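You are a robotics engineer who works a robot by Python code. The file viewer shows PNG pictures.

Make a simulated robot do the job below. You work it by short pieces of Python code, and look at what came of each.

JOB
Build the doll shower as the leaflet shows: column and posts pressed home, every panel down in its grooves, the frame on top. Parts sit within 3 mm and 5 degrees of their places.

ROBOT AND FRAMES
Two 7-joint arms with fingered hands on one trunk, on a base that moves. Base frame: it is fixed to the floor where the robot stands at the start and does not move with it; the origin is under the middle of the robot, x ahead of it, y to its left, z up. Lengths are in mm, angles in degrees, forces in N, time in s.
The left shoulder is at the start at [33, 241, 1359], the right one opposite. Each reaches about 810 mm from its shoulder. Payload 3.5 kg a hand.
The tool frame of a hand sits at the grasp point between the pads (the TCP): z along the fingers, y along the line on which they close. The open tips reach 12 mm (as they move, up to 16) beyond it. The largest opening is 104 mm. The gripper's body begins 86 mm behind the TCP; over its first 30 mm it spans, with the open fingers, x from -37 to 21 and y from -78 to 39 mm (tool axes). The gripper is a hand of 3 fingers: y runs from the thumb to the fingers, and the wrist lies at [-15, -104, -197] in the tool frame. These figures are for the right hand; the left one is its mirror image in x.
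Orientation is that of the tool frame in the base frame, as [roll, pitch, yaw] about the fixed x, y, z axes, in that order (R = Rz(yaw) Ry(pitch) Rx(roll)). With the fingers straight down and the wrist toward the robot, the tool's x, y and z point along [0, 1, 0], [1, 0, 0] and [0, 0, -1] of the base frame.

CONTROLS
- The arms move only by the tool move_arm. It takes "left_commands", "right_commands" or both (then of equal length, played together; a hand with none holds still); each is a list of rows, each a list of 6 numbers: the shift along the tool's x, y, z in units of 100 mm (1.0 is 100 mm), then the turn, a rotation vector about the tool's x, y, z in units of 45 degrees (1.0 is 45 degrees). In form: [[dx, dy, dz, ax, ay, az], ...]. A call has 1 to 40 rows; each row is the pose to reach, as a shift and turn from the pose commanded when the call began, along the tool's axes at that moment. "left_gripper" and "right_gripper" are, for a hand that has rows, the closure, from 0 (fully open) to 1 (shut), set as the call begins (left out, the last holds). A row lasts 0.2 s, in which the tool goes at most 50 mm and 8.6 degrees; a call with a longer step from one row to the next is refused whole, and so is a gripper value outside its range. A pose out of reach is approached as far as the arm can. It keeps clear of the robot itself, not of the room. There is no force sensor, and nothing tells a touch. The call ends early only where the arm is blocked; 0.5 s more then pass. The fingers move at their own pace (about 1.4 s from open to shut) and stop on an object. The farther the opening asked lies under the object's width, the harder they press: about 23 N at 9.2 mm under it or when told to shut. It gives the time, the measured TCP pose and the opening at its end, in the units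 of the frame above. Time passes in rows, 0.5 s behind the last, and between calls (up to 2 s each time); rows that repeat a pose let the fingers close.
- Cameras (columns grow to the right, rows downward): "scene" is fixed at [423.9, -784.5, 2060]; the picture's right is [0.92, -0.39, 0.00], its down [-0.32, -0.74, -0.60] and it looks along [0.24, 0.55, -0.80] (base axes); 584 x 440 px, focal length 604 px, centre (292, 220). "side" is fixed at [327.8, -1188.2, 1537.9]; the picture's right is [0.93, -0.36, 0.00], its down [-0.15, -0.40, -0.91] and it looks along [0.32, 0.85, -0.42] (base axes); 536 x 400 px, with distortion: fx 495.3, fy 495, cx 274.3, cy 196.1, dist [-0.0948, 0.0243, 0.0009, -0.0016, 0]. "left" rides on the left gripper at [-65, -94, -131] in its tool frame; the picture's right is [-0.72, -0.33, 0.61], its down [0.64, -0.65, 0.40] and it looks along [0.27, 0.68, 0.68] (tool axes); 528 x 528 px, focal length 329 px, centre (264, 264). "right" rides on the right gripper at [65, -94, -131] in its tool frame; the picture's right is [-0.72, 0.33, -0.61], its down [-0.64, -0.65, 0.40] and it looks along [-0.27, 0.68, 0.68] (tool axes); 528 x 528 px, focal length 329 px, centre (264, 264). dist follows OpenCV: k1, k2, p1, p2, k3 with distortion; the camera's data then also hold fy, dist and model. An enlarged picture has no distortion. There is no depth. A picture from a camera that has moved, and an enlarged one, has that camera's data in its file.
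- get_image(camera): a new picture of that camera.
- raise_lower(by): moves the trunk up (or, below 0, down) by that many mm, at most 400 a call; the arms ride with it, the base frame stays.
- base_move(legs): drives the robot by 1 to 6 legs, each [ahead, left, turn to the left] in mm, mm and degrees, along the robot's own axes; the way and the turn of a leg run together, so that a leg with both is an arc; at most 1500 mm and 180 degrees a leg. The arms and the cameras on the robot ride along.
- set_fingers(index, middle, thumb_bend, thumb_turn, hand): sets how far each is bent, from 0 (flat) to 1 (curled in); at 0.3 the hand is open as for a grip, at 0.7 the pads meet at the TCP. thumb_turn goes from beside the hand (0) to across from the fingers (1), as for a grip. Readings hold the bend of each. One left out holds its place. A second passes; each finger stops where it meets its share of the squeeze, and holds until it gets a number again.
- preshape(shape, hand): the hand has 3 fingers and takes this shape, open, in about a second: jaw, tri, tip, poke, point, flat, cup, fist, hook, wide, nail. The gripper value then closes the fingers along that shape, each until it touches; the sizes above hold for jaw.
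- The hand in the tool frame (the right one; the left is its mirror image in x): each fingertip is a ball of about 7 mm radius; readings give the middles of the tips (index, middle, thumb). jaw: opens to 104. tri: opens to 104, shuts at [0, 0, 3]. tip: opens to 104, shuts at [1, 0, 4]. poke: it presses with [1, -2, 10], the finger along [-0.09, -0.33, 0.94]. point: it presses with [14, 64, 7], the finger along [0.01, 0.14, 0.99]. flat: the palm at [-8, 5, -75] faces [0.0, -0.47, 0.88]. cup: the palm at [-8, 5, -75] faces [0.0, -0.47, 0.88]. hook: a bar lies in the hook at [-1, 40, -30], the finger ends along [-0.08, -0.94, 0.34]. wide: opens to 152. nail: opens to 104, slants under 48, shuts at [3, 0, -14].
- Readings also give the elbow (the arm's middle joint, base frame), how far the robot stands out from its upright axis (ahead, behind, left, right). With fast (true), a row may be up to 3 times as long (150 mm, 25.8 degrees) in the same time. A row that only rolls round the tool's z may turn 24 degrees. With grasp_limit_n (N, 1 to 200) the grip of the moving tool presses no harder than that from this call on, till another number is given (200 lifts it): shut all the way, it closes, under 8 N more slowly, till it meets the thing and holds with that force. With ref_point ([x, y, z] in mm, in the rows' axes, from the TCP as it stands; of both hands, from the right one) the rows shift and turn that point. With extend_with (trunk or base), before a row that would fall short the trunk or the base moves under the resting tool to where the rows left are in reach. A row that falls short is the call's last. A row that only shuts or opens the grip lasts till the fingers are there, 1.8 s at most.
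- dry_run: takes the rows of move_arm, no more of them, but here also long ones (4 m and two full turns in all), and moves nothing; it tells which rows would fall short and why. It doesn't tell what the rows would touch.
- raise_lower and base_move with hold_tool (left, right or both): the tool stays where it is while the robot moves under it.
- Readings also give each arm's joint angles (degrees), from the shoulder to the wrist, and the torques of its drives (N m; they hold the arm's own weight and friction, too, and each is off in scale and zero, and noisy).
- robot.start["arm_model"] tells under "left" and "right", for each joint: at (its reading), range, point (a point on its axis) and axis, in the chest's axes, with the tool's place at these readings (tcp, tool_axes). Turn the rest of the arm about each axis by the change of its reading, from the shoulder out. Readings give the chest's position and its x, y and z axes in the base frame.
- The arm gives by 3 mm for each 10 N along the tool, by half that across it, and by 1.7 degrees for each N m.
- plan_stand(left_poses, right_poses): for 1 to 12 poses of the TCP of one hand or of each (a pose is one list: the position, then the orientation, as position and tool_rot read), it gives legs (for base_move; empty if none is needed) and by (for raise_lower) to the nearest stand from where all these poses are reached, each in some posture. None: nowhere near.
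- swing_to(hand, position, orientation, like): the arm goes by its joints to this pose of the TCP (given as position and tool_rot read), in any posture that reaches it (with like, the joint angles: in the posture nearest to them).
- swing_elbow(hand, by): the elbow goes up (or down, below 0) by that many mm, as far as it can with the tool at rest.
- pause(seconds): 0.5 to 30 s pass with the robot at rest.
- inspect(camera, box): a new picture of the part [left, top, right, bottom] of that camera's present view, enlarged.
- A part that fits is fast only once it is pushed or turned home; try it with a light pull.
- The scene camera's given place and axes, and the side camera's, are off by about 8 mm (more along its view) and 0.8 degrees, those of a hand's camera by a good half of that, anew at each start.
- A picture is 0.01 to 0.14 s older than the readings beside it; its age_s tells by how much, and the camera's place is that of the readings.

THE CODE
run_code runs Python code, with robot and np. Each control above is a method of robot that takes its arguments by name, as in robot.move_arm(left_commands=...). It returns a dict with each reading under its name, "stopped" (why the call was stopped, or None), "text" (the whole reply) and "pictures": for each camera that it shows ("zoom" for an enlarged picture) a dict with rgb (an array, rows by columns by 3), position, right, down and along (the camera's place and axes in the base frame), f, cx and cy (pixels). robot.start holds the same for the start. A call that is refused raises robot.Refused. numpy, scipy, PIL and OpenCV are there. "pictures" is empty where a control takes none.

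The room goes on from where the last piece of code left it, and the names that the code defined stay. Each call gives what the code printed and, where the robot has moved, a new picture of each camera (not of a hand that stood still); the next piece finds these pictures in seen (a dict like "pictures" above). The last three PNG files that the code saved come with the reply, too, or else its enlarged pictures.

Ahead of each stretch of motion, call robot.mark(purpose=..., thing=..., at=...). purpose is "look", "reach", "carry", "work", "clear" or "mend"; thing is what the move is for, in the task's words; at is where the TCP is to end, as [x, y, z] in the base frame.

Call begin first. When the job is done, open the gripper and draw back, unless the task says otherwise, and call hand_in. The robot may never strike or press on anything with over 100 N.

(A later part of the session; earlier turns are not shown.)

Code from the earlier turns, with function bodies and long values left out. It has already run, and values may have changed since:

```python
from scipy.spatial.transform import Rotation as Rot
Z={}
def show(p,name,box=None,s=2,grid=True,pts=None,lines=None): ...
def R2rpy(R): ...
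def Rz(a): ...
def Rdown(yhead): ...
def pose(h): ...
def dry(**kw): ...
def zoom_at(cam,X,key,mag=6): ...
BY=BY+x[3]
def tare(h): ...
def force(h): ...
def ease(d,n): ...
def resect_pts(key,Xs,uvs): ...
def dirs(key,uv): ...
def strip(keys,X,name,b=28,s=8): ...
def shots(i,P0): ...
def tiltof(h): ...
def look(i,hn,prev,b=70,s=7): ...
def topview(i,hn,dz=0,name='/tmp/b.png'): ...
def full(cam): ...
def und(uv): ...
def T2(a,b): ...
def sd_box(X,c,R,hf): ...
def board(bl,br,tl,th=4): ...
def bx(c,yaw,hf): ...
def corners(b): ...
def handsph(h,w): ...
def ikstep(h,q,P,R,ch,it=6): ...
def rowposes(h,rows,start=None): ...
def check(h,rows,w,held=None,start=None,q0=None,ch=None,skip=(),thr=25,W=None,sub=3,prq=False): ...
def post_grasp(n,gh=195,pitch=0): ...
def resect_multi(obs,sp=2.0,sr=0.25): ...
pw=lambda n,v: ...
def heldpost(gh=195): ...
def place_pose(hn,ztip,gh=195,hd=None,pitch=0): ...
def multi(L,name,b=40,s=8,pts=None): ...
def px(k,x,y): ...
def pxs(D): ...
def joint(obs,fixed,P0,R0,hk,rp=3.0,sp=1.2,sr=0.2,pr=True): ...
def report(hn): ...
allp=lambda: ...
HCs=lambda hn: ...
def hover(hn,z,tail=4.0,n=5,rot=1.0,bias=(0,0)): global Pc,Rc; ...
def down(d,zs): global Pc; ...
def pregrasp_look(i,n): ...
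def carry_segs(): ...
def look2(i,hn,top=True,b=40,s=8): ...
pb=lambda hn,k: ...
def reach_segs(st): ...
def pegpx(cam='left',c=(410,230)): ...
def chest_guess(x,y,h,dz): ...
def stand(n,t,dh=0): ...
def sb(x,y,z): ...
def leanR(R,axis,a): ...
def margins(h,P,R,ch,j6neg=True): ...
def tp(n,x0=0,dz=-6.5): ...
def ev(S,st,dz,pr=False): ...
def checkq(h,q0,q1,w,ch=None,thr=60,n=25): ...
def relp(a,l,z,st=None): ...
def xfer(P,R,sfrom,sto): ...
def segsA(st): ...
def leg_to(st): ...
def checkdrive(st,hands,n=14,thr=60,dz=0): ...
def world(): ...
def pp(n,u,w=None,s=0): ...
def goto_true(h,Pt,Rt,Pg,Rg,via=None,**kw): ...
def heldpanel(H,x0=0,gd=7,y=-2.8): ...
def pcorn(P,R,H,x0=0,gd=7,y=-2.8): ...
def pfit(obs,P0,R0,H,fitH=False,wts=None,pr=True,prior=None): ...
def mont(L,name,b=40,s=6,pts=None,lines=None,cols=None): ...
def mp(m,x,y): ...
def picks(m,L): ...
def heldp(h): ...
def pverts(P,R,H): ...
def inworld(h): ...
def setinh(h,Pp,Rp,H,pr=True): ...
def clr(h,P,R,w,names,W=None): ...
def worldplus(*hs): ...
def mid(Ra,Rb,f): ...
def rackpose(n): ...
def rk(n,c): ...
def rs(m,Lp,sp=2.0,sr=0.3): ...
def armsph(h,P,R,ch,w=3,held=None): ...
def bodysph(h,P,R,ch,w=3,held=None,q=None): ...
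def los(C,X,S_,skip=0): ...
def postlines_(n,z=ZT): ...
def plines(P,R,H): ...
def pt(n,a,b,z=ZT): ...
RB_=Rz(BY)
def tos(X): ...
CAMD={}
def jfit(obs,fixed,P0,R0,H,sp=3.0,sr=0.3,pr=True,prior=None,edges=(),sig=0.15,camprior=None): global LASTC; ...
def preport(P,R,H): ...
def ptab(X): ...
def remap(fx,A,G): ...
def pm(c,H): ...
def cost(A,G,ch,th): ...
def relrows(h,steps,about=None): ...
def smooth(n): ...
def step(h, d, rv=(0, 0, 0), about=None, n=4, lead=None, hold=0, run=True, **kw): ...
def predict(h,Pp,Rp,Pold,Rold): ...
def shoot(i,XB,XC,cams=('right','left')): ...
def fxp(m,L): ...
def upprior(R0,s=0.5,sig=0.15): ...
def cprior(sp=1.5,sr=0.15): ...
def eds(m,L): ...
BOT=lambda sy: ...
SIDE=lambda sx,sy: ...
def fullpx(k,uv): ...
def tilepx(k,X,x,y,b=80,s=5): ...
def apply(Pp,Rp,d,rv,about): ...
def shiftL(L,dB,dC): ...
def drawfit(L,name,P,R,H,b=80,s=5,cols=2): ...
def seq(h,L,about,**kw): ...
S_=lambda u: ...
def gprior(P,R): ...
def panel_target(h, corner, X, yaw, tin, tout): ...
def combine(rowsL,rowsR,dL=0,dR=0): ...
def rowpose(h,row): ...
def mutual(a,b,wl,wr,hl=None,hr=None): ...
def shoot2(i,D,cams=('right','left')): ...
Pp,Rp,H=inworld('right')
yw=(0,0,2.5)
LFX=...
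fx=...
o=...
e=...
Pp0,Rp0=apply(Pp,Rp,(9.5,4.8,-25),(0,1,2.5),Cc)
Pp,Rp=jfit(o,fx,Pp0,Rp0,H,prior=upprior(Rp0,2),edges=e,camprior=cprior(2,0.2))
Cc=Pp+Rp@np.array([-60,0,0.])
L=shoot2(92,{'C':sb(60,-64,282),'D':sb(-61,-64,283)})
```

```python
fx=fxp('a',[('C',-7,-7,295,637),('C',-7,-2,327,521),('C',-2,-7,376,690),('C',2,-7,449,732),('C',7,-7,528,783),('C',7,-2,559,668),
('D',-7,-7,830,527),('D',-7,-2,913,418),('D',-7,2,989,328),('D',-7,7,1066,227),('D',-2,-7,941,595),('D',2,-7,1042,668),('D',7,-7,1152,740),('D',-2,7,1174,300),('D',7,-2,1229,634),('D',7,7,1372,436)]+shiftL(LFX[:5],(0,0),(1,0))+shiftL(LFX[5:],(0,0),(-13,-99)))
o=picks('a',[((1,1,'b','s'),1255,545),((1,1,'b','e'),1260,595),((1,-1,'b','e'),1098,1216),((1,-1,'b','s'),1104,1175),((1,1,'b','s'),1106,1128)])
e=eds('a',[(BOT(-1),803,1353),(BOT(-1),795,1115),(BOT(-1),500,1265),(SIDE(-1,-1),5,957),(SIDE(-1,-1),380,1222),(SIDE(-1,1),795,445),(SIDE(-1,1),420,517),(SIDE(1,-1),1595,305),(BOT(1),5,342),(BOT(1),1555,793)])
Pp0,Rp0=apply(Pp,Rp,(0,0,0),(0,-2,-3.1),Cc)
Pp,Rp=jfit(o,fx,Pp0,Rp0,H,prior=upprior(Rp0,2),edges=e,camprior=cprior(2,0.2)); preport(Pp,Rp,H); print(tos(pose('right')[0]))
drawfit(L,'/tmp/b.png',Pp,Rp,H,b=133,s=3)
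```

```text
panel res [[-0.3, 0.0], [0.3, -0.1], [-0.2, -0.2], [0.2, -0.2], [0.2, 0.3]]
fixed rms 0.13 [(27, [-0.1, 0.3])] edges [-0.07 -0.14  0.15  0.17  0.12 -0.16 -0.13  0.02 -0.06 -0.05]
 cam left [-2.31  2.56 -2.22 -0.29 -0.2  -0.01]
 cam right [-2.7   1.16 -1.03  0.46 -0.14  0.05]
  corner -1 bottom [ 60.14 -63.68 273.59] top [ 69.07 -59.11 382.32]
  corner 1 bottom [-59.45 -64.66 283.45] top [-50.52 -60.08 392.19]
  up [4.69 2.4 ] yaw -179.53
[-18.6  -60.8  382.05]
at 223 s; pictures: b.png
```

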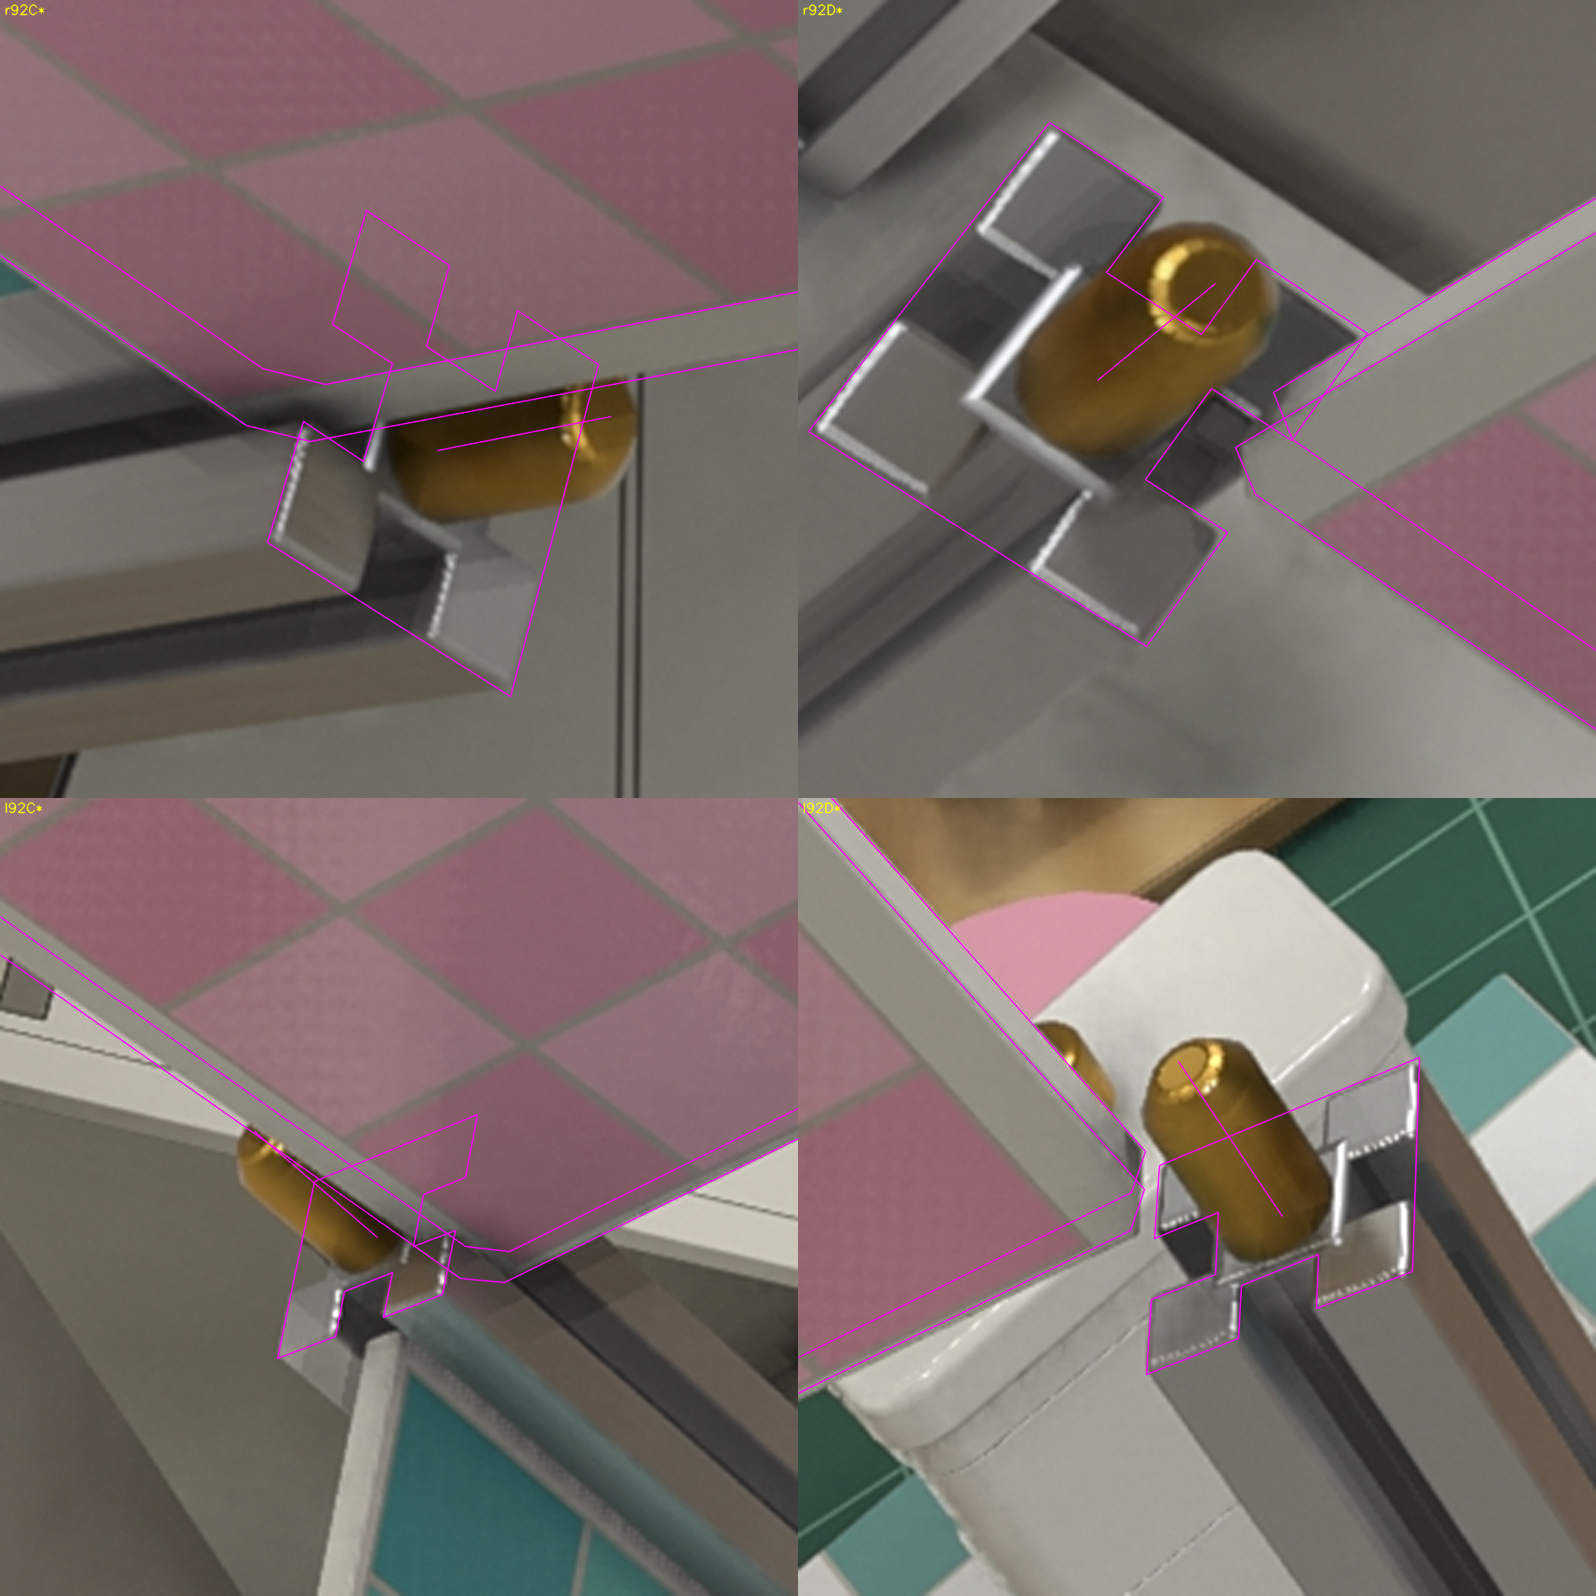

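```python
Cc=Pp+Rp@np.array([-60,0,0.]); tare('right')
seq('right',[((0,0,0),(0,-0.4,-0.3)),((0,0,0),(0,-1.2,-0.36)),((0,0,-0.3),(0,-2.1,-0.36)),((0,0,-0.6),(0,-2.6,-0.36))],Cc); force('right')
L=shoot2(93,{'C':sb(60,-64,282),'D':sb(-61,-64,283)})
mont(L,'/tmp/a.png',b=133,s=3,cols=2)
```

```text
t 224.2 moved [-6.5  0.9 -4.8] now [-25.1 -59.9 377.2] tips [[6.1, 4.7, 4.3], [-11.4, 6.0, 2.8], [0.8, -7.8, 1.6]]
  force on the world ~ [ 0.7  0.5 -0.9] res [-0.9  0.3  0.4  0.3 -0.   0.1  0. ]
at 224 s; pictures: scene, right, side, a.png
```

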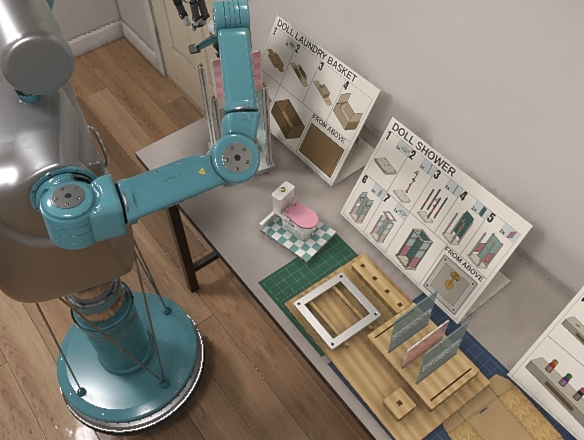

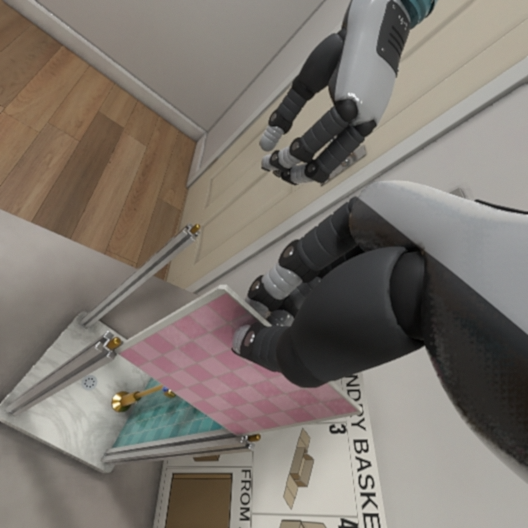

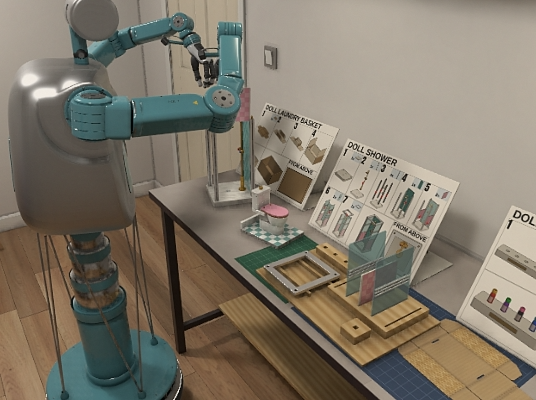

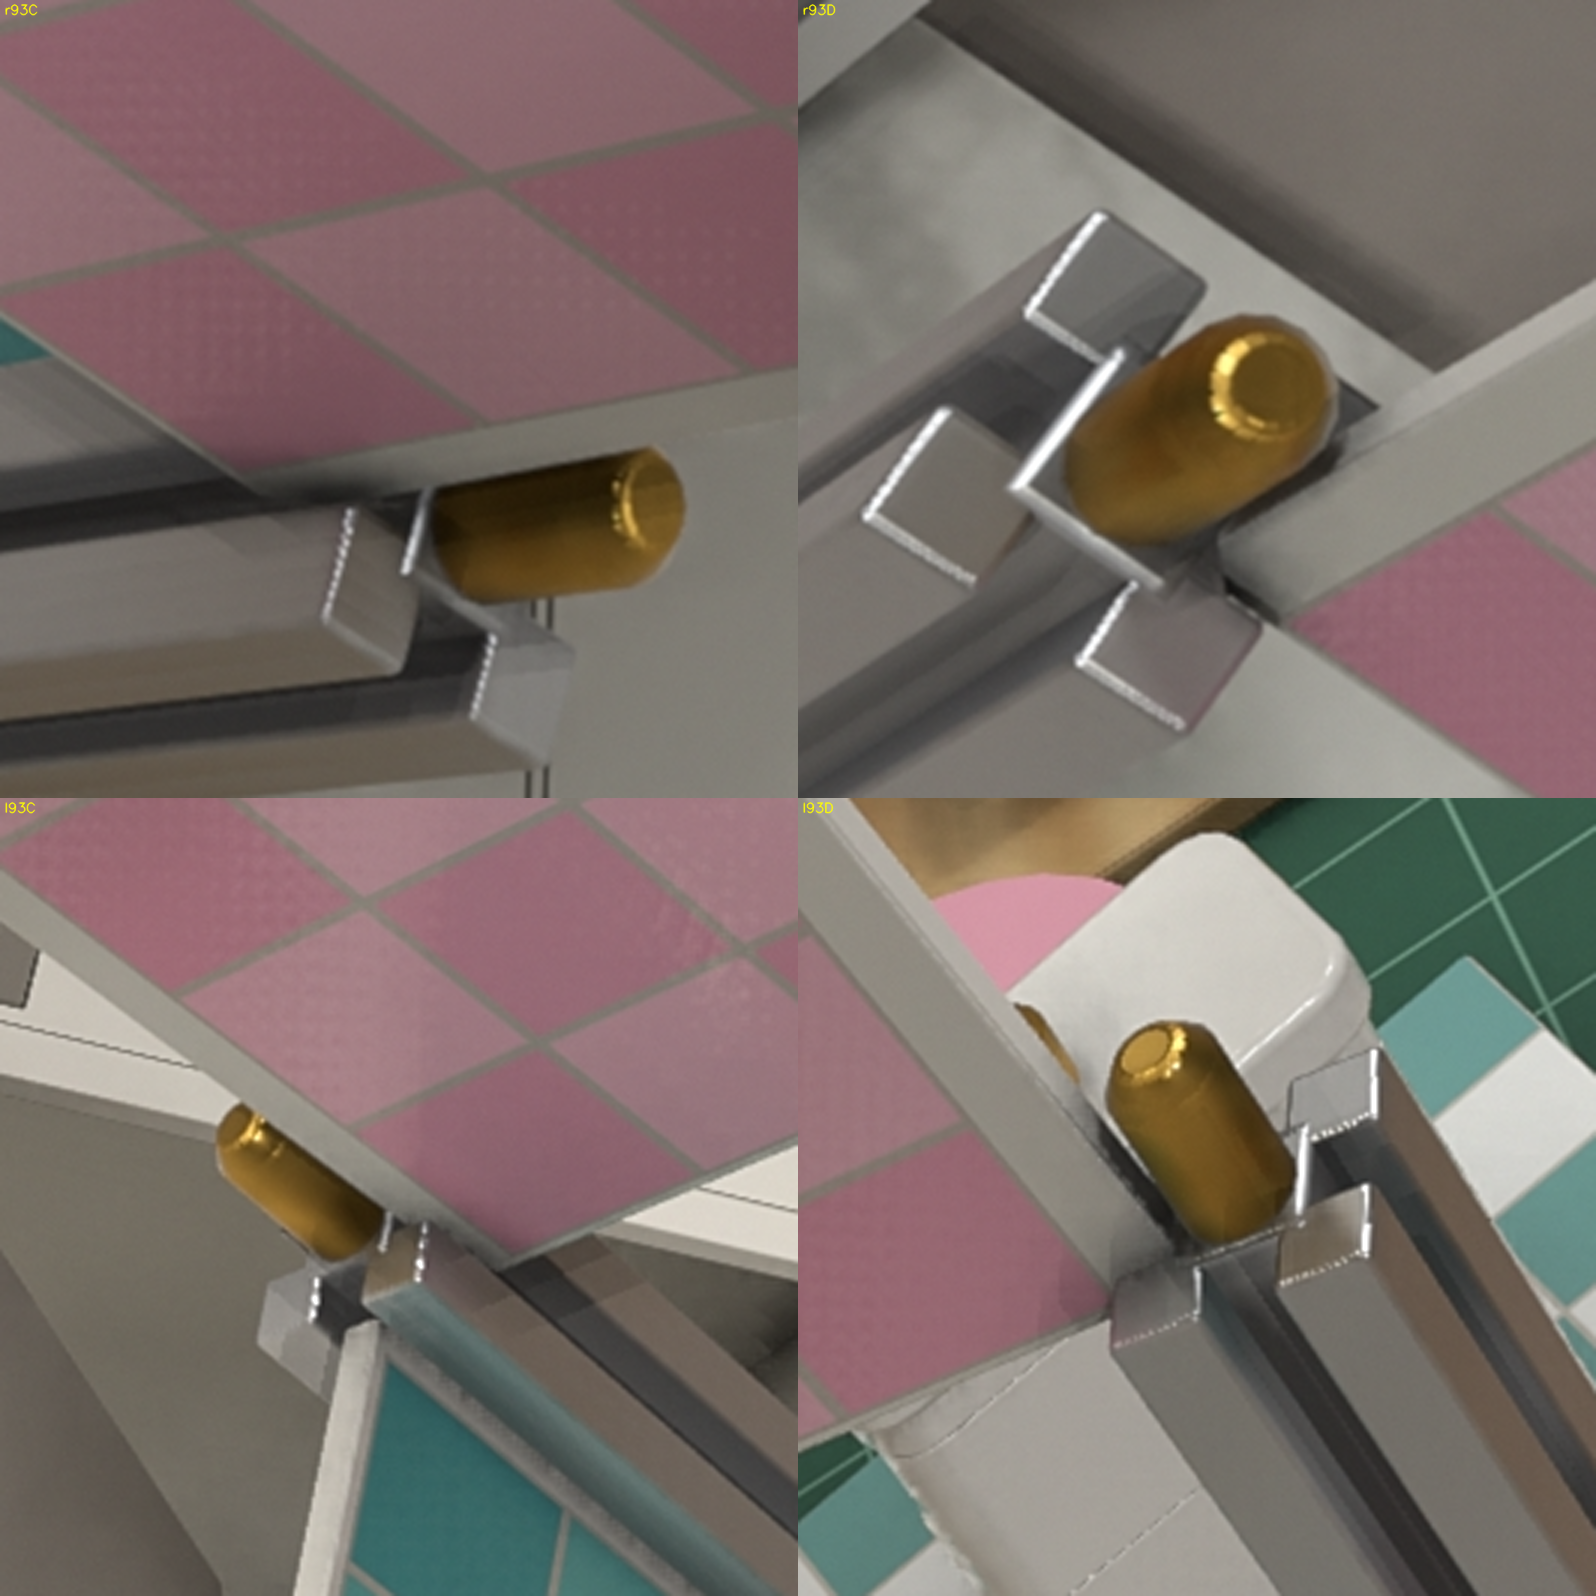

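```python
fx=fxp('a',[('C',-7,-7,322,621),('C',-7,-2,352,505),('C',-2,-7,400,675),('C',2,-7,469,719),('C',7,-7,546,768),('C',7,-2,576,652),
('D',-7,-7,862,516),('D',-7,-2,947,405),('D',-7,2,1024,313),('D',-7,7,1102,208),('D',-2,-7,975,587),('D',2,-7,1076,662),('D',7,-7,1186,732),('D',-2,7,1209,283),('D',7,-2,1262,626)]+shiftL(LFX[:5],(0,0),(0,1))+shiftL([LFX[i] for i in (5,6,7,8,9,10,12,13,14)],(0,0),(-14,-98)))
o=picks('a',[((1,1,'b','s'),1220,535),((1,1,'b','e'),1228,583)])
e=eds('a',[(BOT(-1),803,1442),(BOT(-1),1110,1315),(BOT(-1),795,1147),(BOT(-1),520,1263),(SIDE(-1,-1),5,912),(SIDE(-1,-1),390,1213),(SIDE(-1,1),795,417),(SIDE(-1,1),440,485),(SIDE(1,-1),1595,280),(BOT(1),5,318),(BOT(1),1525,793),(SIDE(1,1),850,802)])
Pp0,Rp0=apply(Pp,Rp,(0,0,-0.6),(0,-2.6,-0.36),Cc)
Pp,Rp=jfit(o,fx,Pp0,Rp0,H,prior=upprior(Rp0,2),edges=e,camprior=cprior(2,0.2)); preport(Pp,Rp,H)
P,R=pose('right'); print(tos(P),np.degrees(RB_.T@-R[:,2])[:2],R2rpy(RB_.T@R))
Wd=world(); Wd['head']=(sb(0,0,242.5),RB_,np.array([15.5,6,4.5])); Wd['head2']=(sb(0,0,242.5),RB_,np.array([6,15.5,4.5])); Wd['head3']=(sb(0,0,242.5),RB_@Rz(45),np.array([15.5,6,4.5])); Wd['head4']=(sb(0,0,242.5),RB_@Rz(45),np.array([6,15.5,4.5]))
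def sweepclr(h,xy,R,zs,w,Wd,names):
    best={}
    for z in zs:
        c=clr(h,sb(xy[0],xy[1],z),R,w,names,Wd)
        for n,v in c.items():
            if n not in best or v[0]<best[n][0]: best[n]=(v[0],v[1],z)
    return best
NM=['head','head2','head3','head4','neck','postD','pegD','valve','tank','postC']
for lean in (0,4,8):
  for pit in (0,3):
    Rr_=Rot.from_rotvec(np.radians(RB_@np.array([lean,pit,0]))).as_matrix()@Rdown(BY+90-3)
    for w in (3,11):
        b=sweepclr('right',(-30,-63),Rr_,range(100,290,4),w,Wd,NM); hd=min([b[k] for k in b if k.startswith('head')])
        print(lean,pit,w,'head',hd,{k:b[k] for k in ('postD','pegD','neck','tank')})
```

```text
panel res [[-0.4, 0.0], [0.1, -0.1]]
fixed rms 0.13 [] edges [-0.14  0.08  0.08 -0.02  0.39  0.11 -0.32 -0.18  0.13 -0.07 -0.21 -0.24]
 cam left [-2.49  2.88 -3.07 -0.44 -0.22  0.03]
 cam right [-3.54  0.35 -1.69  0.48 -0.14  0.01]
  corner -1 bottom [ 59.17 -63.71 273.08] top [ 63.53 -59.59 382.12]
  corner 1 bottom [-60.73 -63.58 277.87] top [-56.38 -59.46 386.9 ]
  up [2.28 2.16] yaw 179.93
[-25.07 -59.9  377.25] [-3.83 -4.17] [175.7    3.7  178.03]
0 0 3 head (6.7, 'finger', 208) {'postD': (5.2, 'palm', 100), 'pegD': (9.6, 'palm', 168), 'neck': (18.6, 'finger', 224), 'tank': (152.4, 'wrist', 100)}
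0 0 11 head (5.5, 'finger', 208) {'postD': (5.2, 'palm', 100), 'pegD': (9.6, 'palm', 168), 'neck': (17.3, 'finger', 220), 'tank': (152.4, 'thumb', 100)}
0 3 3 head (5.6, 'finger', 208) {'postD': (11.1, 'palm', 100), 'pegD': (15.3, 'palm', 172), 'neck': (17.8, 'finger', 224), 'tank': (149.0, 'wrist', 100)}
0 3 11 head (4.4, 'finger', 208) {'postD': (11.1, 'palm', 100), 'pegD': (15.3, 'palm', 172), 'neck': (16.4, 'finger', 224), 'tank': (149.0, 'wrist', 100)}
4 0 3 head (8.3, 'finger', 208) {'postD': (5.7, 'palm', 100), 'pegD': (10.0, 'palm', 176), 'neck': (20.5, 'finger', 220), 'tank': (140.9, 'wrist', 100)}
4 0 11 head (7.1, 'finger', 204) {'postD': (5.7, 'palm', 100), 'pegD': (10.0, 'palm', 176), 'neck': (19.1, 'finger', 220), 'tank': (140.9, 'wrist', 100)}
4 3 3 head (7.3, 'finger', 208) {'postD': (11.3, 'palm', 100), 'pegD': (15.5, 'palm', 180), 'neck': (19.7, 'finger', 220), 'tank': (137.7, 'wrist', 100)}
4 3 11 head (6.0, 'finger', 208) {'postD': (11.3, 'palm', 100), 'pegD': (15.5, 'palm', 180), 'neck': (18.3, 'finger', 220), 'tank': (137.7, 'wrist', 100)}
8 0 3 head (10.2, 'finger', 204) {'postD': (6.2, 'palm', 100), 'pegD': (10.4, 'palm', 180), 'neck': (22.6, 'finger', 216), 'tank': (128.5, 'wrist', 100)}
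8 0 11 head (8.9, 'finger', 204) {'postD': (6.2, 'palm', 100), 'pegD': (10.4, 'palm', 180), 'neck': (21.2, 'finger', 216), 'tank': (128.5, 'wrist', 100)}
8 3 3 head (9.2, 'finger', 204) {'postD': (11.5, 'palm', 100), 'pegD': (15.6, 'palm', 180), 'neck': (21.8, 'finger', 216), 'tank': (125.7, 'wrist', 100)}
8 3 11 head (7.9, 'finger', 204) {'postD': (11.5, 'palm', 100), 'pegD': (15.6, 'palm', 180), 'neck': (20.4, 'finger', 216), 'tank': (125.7, 'wrist', 100)}
at 224 s; pictures: none, as the robot has not moved
```

```python
tare('right'); P,R=pose('right'); pin=P+R@np.array([0,-1,3.3])
L=[]
for dz,f,g in [(-2,0.15,0.05),(-5,0.5,0.2),(-9,0.85,0.45),(-15,1,0.7),(-24,1,0.9),(-37,1,1),(-50,1,1)]:
    L.append(((-3.1*f,-4.0*f,dz),(1.8*g,5.3*g,0)))
seq('right',L,pin); force('right')
Z['r94']=full('right'); Z['l94']=full('left')
L=shoot2(94,{'C':sb(60,-64,282),'D':sb(-61,-64,283)})
Pn=sb(0,-64,225.5); Rn=RB_@Rz(180); Xs=[Pn+Rn@pm((s,-1,'t','e'),H) for s in (-1,1)]
for k,X in zip('tu',Xs): zoom_at('left',X,'l94'+k); zoom_at('right',X,'r94'+k)
mont(L+[('l94t',Xs[0]),('l94u',Xs[1]),('r94t',Xs[0]),('r94u',Xs[1])],'/tmp/a.png',b=110,s=2,cols=4)
```

```text
t 225.9 moved [ -1.7  -4.5 -49.9] now [-26.8 -64.4 327.3] tips [[6.1, 4.7, 4.3], [-11.4, 6.0, 2.8], [0.8, -7.8, 1.6]]
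  force on the world ~ [-1.4 -0.4  0.4] res [ 0.4  0.2 -0.4  0.2 -0.   0.   0. ]
at 226 s; pictures: scene, right, side, a.png
```

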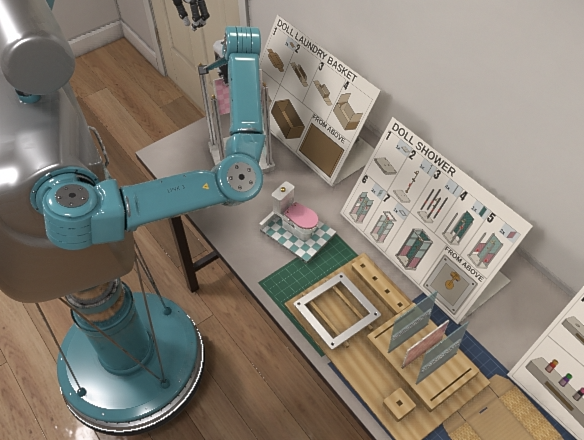

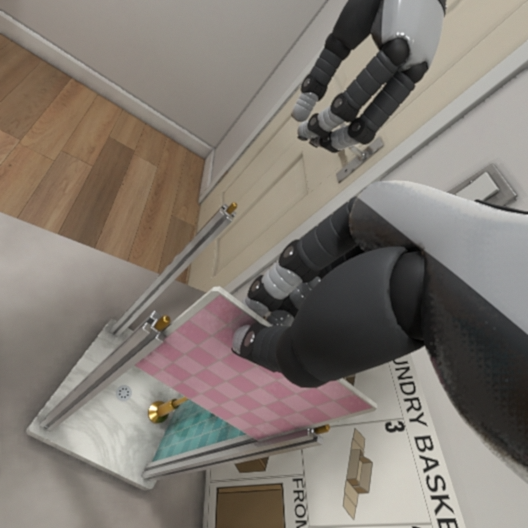

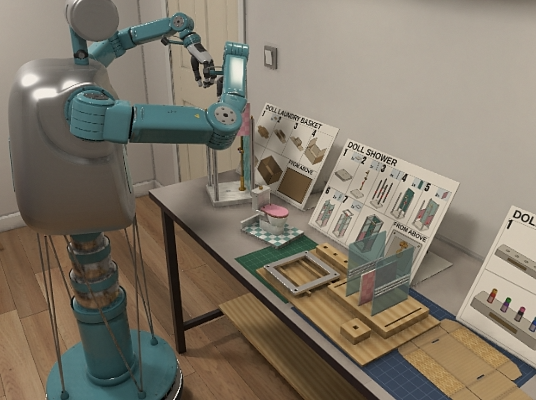

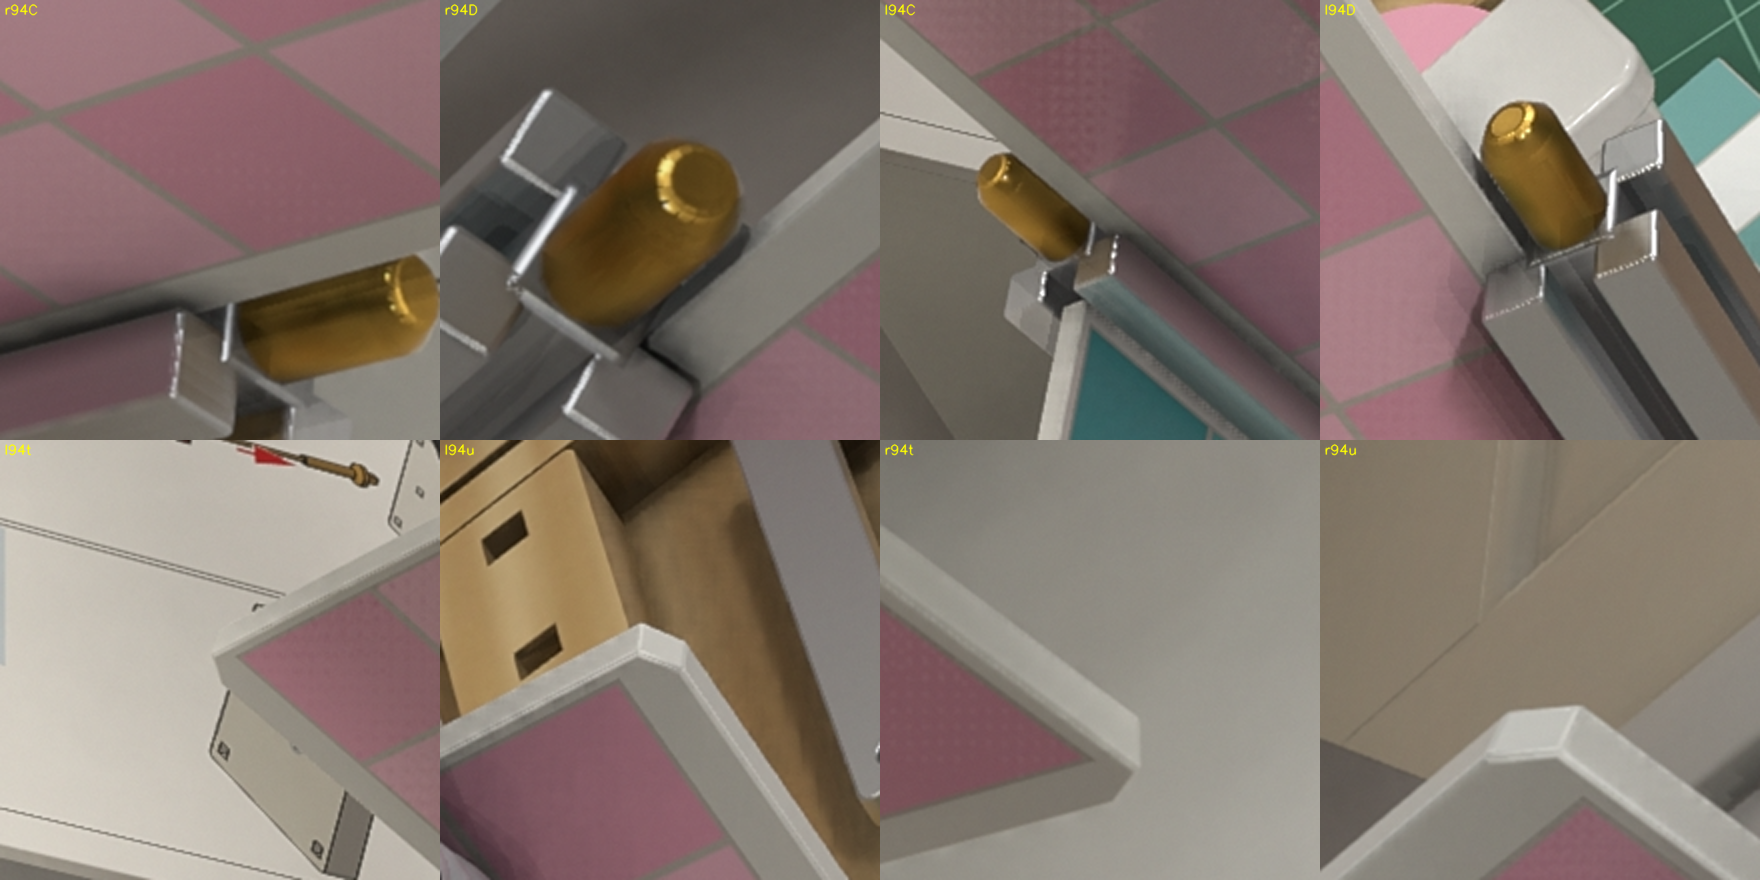

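```python
fx=fxp('a',[('C',-7,-7,171,400),('C',-7,-2,181,312),('D',-7,-2,455,225),('D',-7,2,501,159),('D',-7,7,549,88),('D',-2,-7,488,353),('D',2,-7,563,411),('D',-2,7,628,143),('D',7,-2,698,390),
('C',-7,2,1117,235),('C',-7,7,1112,277),('C',-2,7,1075,289),('C',2,7,1041,304),('C',7,7,1003,316),
('D',-7,-7,1661,117),('D',-7,-2,1662,162),('D',-7,2,1657,209),('D',-7,7,1656,256),('D',-2,7,1597,277),('D',-2,-7,1604,139),('D',7,7,1485,321),('D',2,7,1543,301)])
o=picks('a',[((-1,-1,'t','e'),212,655),((-1,-1,'t','s'),222,683),((1,1,'t','e'),641,623),((1,1,'t','s'),686,641),((1,-1,'t','e'),636,656),((1,-1,'t','s'),682,673),
((-1,1,'t','s'),1112,799),((-1,1,'t','e'),1141,768),((-1,-1,'t','e'),1139,718),((1,1,'t','s'),1487,760),((1,1,'t','e'),1562,755),((1,-1,'t','s'),1508,712),((1,-1,'t','e'),1581,704)])
def sprior(ys):
    def f(P,R):
        a=tos(P+R@np.array([-60,0,25.])); b=tos(P+R@np.array([60,0,25.]))
        return np.array([a[1]-ys,b[1]-ys,(a[0]+b[0])/2])*0.15/0.4
    return f
Pp,Rp=jfit(o,fx,Pn,Rn,H,prior=sprior(-64),camprior=cprior(2,0.2)); preport(Pp,Rp,H)
P,R=pose('right'); print(tos(P),np.degrees(RB_.T@-R[:,2])[:2])
def truetool(h):
    # tool pose corrected by the last camera fit
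    P,R=pose(h); d=CAMD[h]; Q=Rot.from_rotvec(np.radians(d[3:])).as_matrix(); C=P+R@np.array([65 if h=='right' else -65,-94,-131.])
    return C+d[:3]+Q@(P-C),Q@R
Pt,Rt=truetool('right'); print('true',tos(Pt),np.degrees(RB_.T@-Rt[:,2])[:2])
b=sweepclr('right',tos(Pt)[:2],Rt,range(100,290,4),3,Wd,NM); print(b)
rows=relrows('right',[(np.array([0,0,-z]),np.zeros(3)) for z in np.linspace(25,225,9)]); check('right',rows,3,None,thr=40,prq=True); dry(right=rows)
```

```text
panel res [[0.2, 0.3], [-0.7, -0.1], [0.1, 0.6], [-0.1, -0.2], [0.3, 0.1], [-0.1, -0.6], [0.7, 0.0], [-0.4, 0.1], [-0.4, 0.2], [0.1, -0.4], [-0.2, 0.0], [0.1, -0.2], [-0.2, 0.4]]
fixed rms 0.14 [] edges []
 cam left [-2.25  3.26 -4.13 -0.62 -0.23  0.02]
 cam right [-3.15  1.43 -3.35  0.69 -0.47 -0.05]
  corner -1 bottom [ 59.75 -64.23 224.64] top [ 59.77 -63.55 333.84]
  corner 1 bottom [-60.25 -64.06 224.66] top [-60.23 -63.38 333.85]
  up [0.01 0.36] yaw 179.92
[-26.79 -64.42 327.35] [ 1.56 -6.25]
true [-29.03 -61.73 325.81] [ 1.14 -6.96]
{'head': (14.1, 'finger', 204), 'head2': (8.1, 'finger', 204), 'head3': (7.9, 'finger', 204), 'head4': (17.1, 'finger', 204), 'neck': (20.2, 'finger', 220), 'postD': (9.1, 'palm', 100), 'pegD': (13.1, 'palm', 180), 'valve': (34.2, 'finger', 100), 'tank': (130.8, 'wrist', 100), 'postC': (45.2, 'palm', 100)}
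    3 [ 714.  317. 1053.] [ 74.   8. -57.  85.  76. -74. -14.] el [ 603.  -39. 1130.] err 0.0
    6 [714. 317. 978.] [ 67.   9. -61.  84.  72. -67. -19.] el [ 587.  -44. 1092.] err 0.0
    9 [714. 317. 903.] [ 60.   8. -64.  78.  70. -60. -26.] el [ 569.  -42. 1061.] err 0.0
check 9 rows: head/finger 8@5, head2/finger 9@5, postD/palm 12@6, pegD/palm 16@6, postD/finger 17@3, head2/palm 20@7, neck/finger 21@4, pegD/finger 22@3, postD/egg 22@5, postD/thumb 23@2, head/palm 25@7, pegD/egg 28@5, pegD/thumb 28@2, valve/finger 32@9, neck/palm 37@7 | q end [ 60.   8. -64.  78.  70. -60. -26.] err 0.0
dry: every row is in reach
right fingertips at the last pose, as now bent (base frame): [[709.0, 324.0, 899.0], [727.0, 323.0, 900.0], [713.0, 310.0, 900.0]]
at 226 s; pictures: scene, side
```

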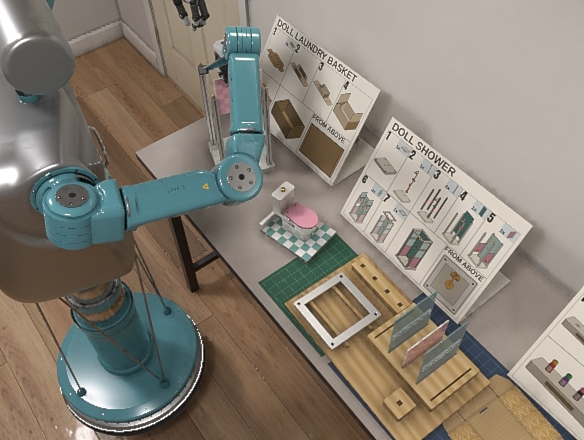

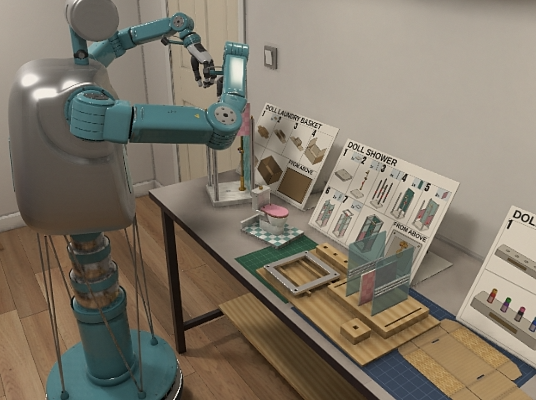

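```python
tare('right'); z0=(0,0,0)
seq('right',[((0.1,-0.2,-7),z0),((0.2,-0.4,-21),z0),((0.2,-0.5,-38),z0),((0.2,-0.5,-55),z0),((0.2,-0.5,-72),z0),((0.2,-0.5,-88),z0),((0.2,-0.5,-102),z0),((0.2,-0.5,-110),z0)],pin); force('right')
Z['l95']=full('left'); zoom_at('left',sb(-15,-30,240),'l95h',3)
L=shoot2(95,{'C':sb(60,-64,282),'D':sb(-61,-64,283)},cams=('left',))
mont([('l94C',L[0][1]),L[0],('l94D',L[1][1]),L[1]],'/tmp/a.png',b=110,s=2,cols=4); show(Z['l95h'],'/tmp/b.png',s=2,grid=False)
```

```text
t 228.0 moved [   1.5   -0.3 -109. ] now [-25.3 -64.7 218.3] tips [[6.1, 4.7, 4.3], [-11.4, 6.0, 2.8], [0.8, -7.8, 1.6]]
  force on the world ~ [-0.6  1.1 -0.9] res [-0.3 -0.2  0.3  0.2 -0.1 -0.1 -0.1]
at 228 s; pictures: scene, right, side, a.png, b.png
```

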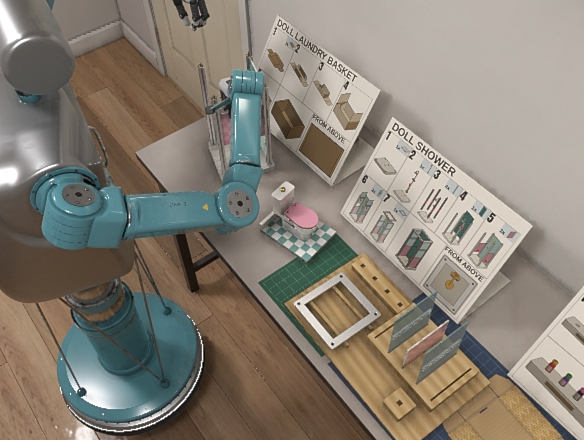

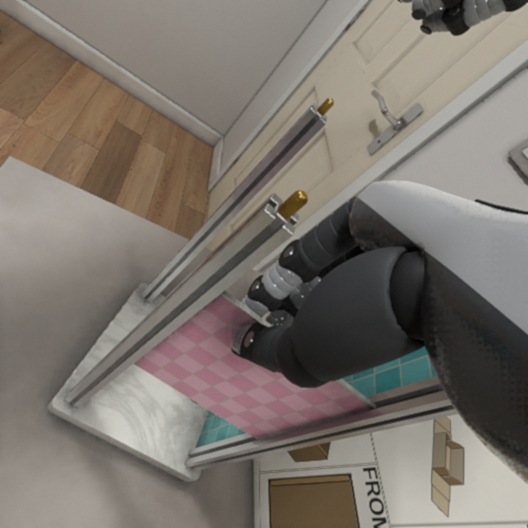

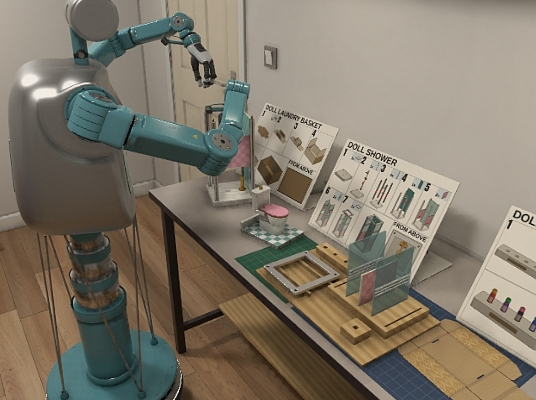

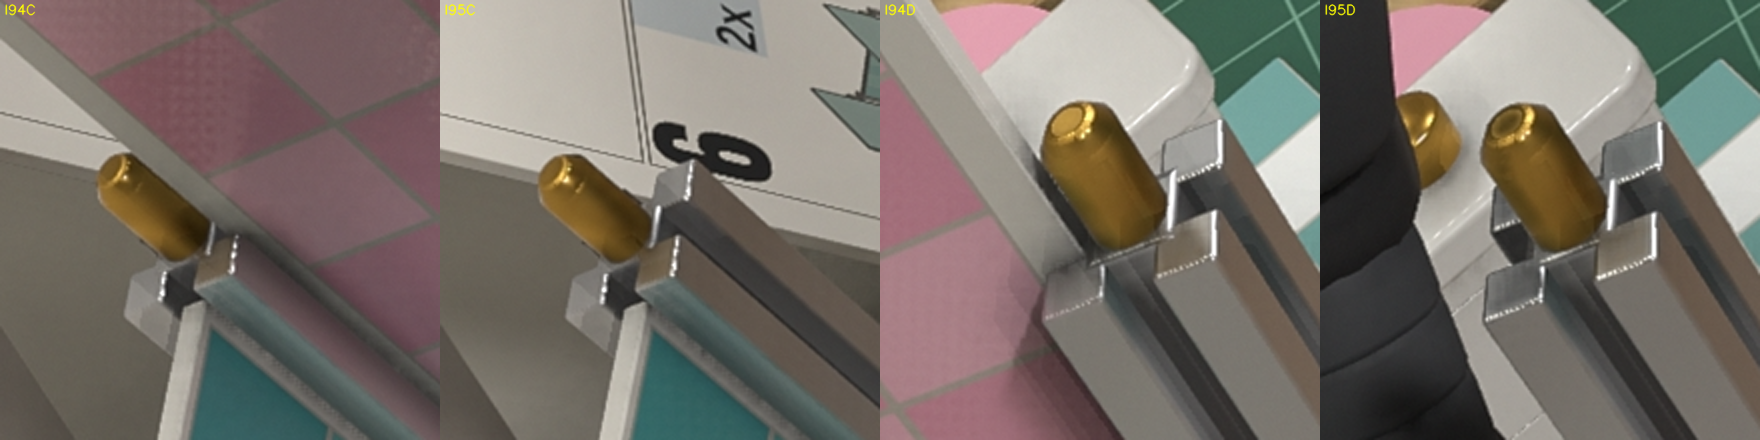

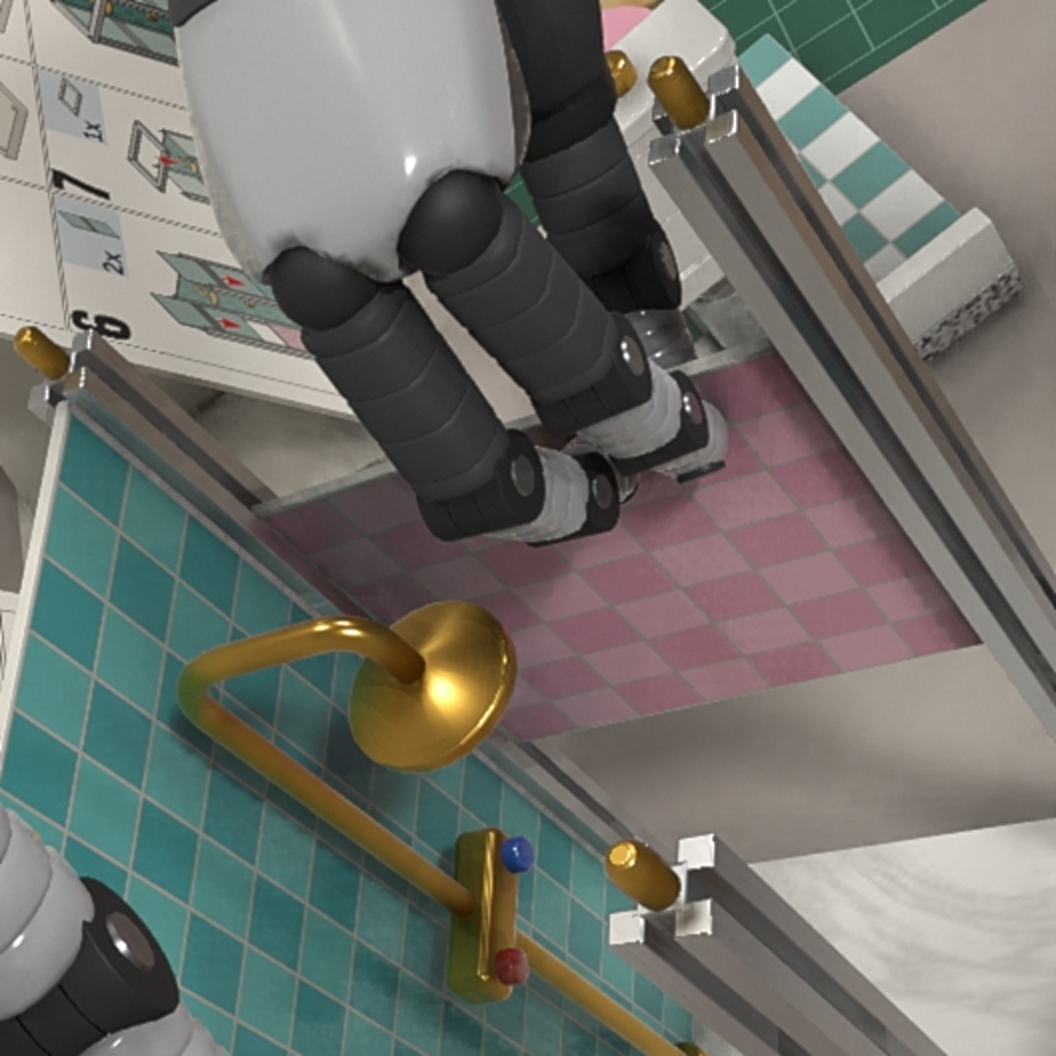

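```python
seq('right',[((0,0,-7),z0),((-0.1,0,-21),z0),((-0.2,0,-38),z0),((-0.3,0,-55),z0),((-0.3,0,-72),z0),((-0.3,0,-87),z0),((-0.3,0,-98),z0),((-0.3,0,-106),z0),((-0.3,0,-110),z0)],pin); F=force('right')
zoom_at('left',sb(-30,-62,2),'l96f'); zoom_at('right',sb(-40,-66,2),'r96f')
L=shoot2(96,{'C':sb(60,-64,282),'D':sb(-61,-64,283)},cams=('left',))
mont(L+[('l96f',sb(-40,-62,2)),('r96f',sb(-45,-66,2))],'/tmp/a.png',b=133,s=3,cols=2)
```

```text
t 230.2 moved [   0.1   -0.1 -110.7] now [-25.2 -64.8 107.6] tips [[6.1, 4.7, 4.3], [-11.4, 6.0, 2.8], [0.8, -7.8, 1.6]]
  force on the world ~ [-1.1  2.3 -0.8] res [-0.6  0.1  0.   1.  -0.4 -0.  -0.1]
at 230 s; pictures: scene, right, side, a.png
```

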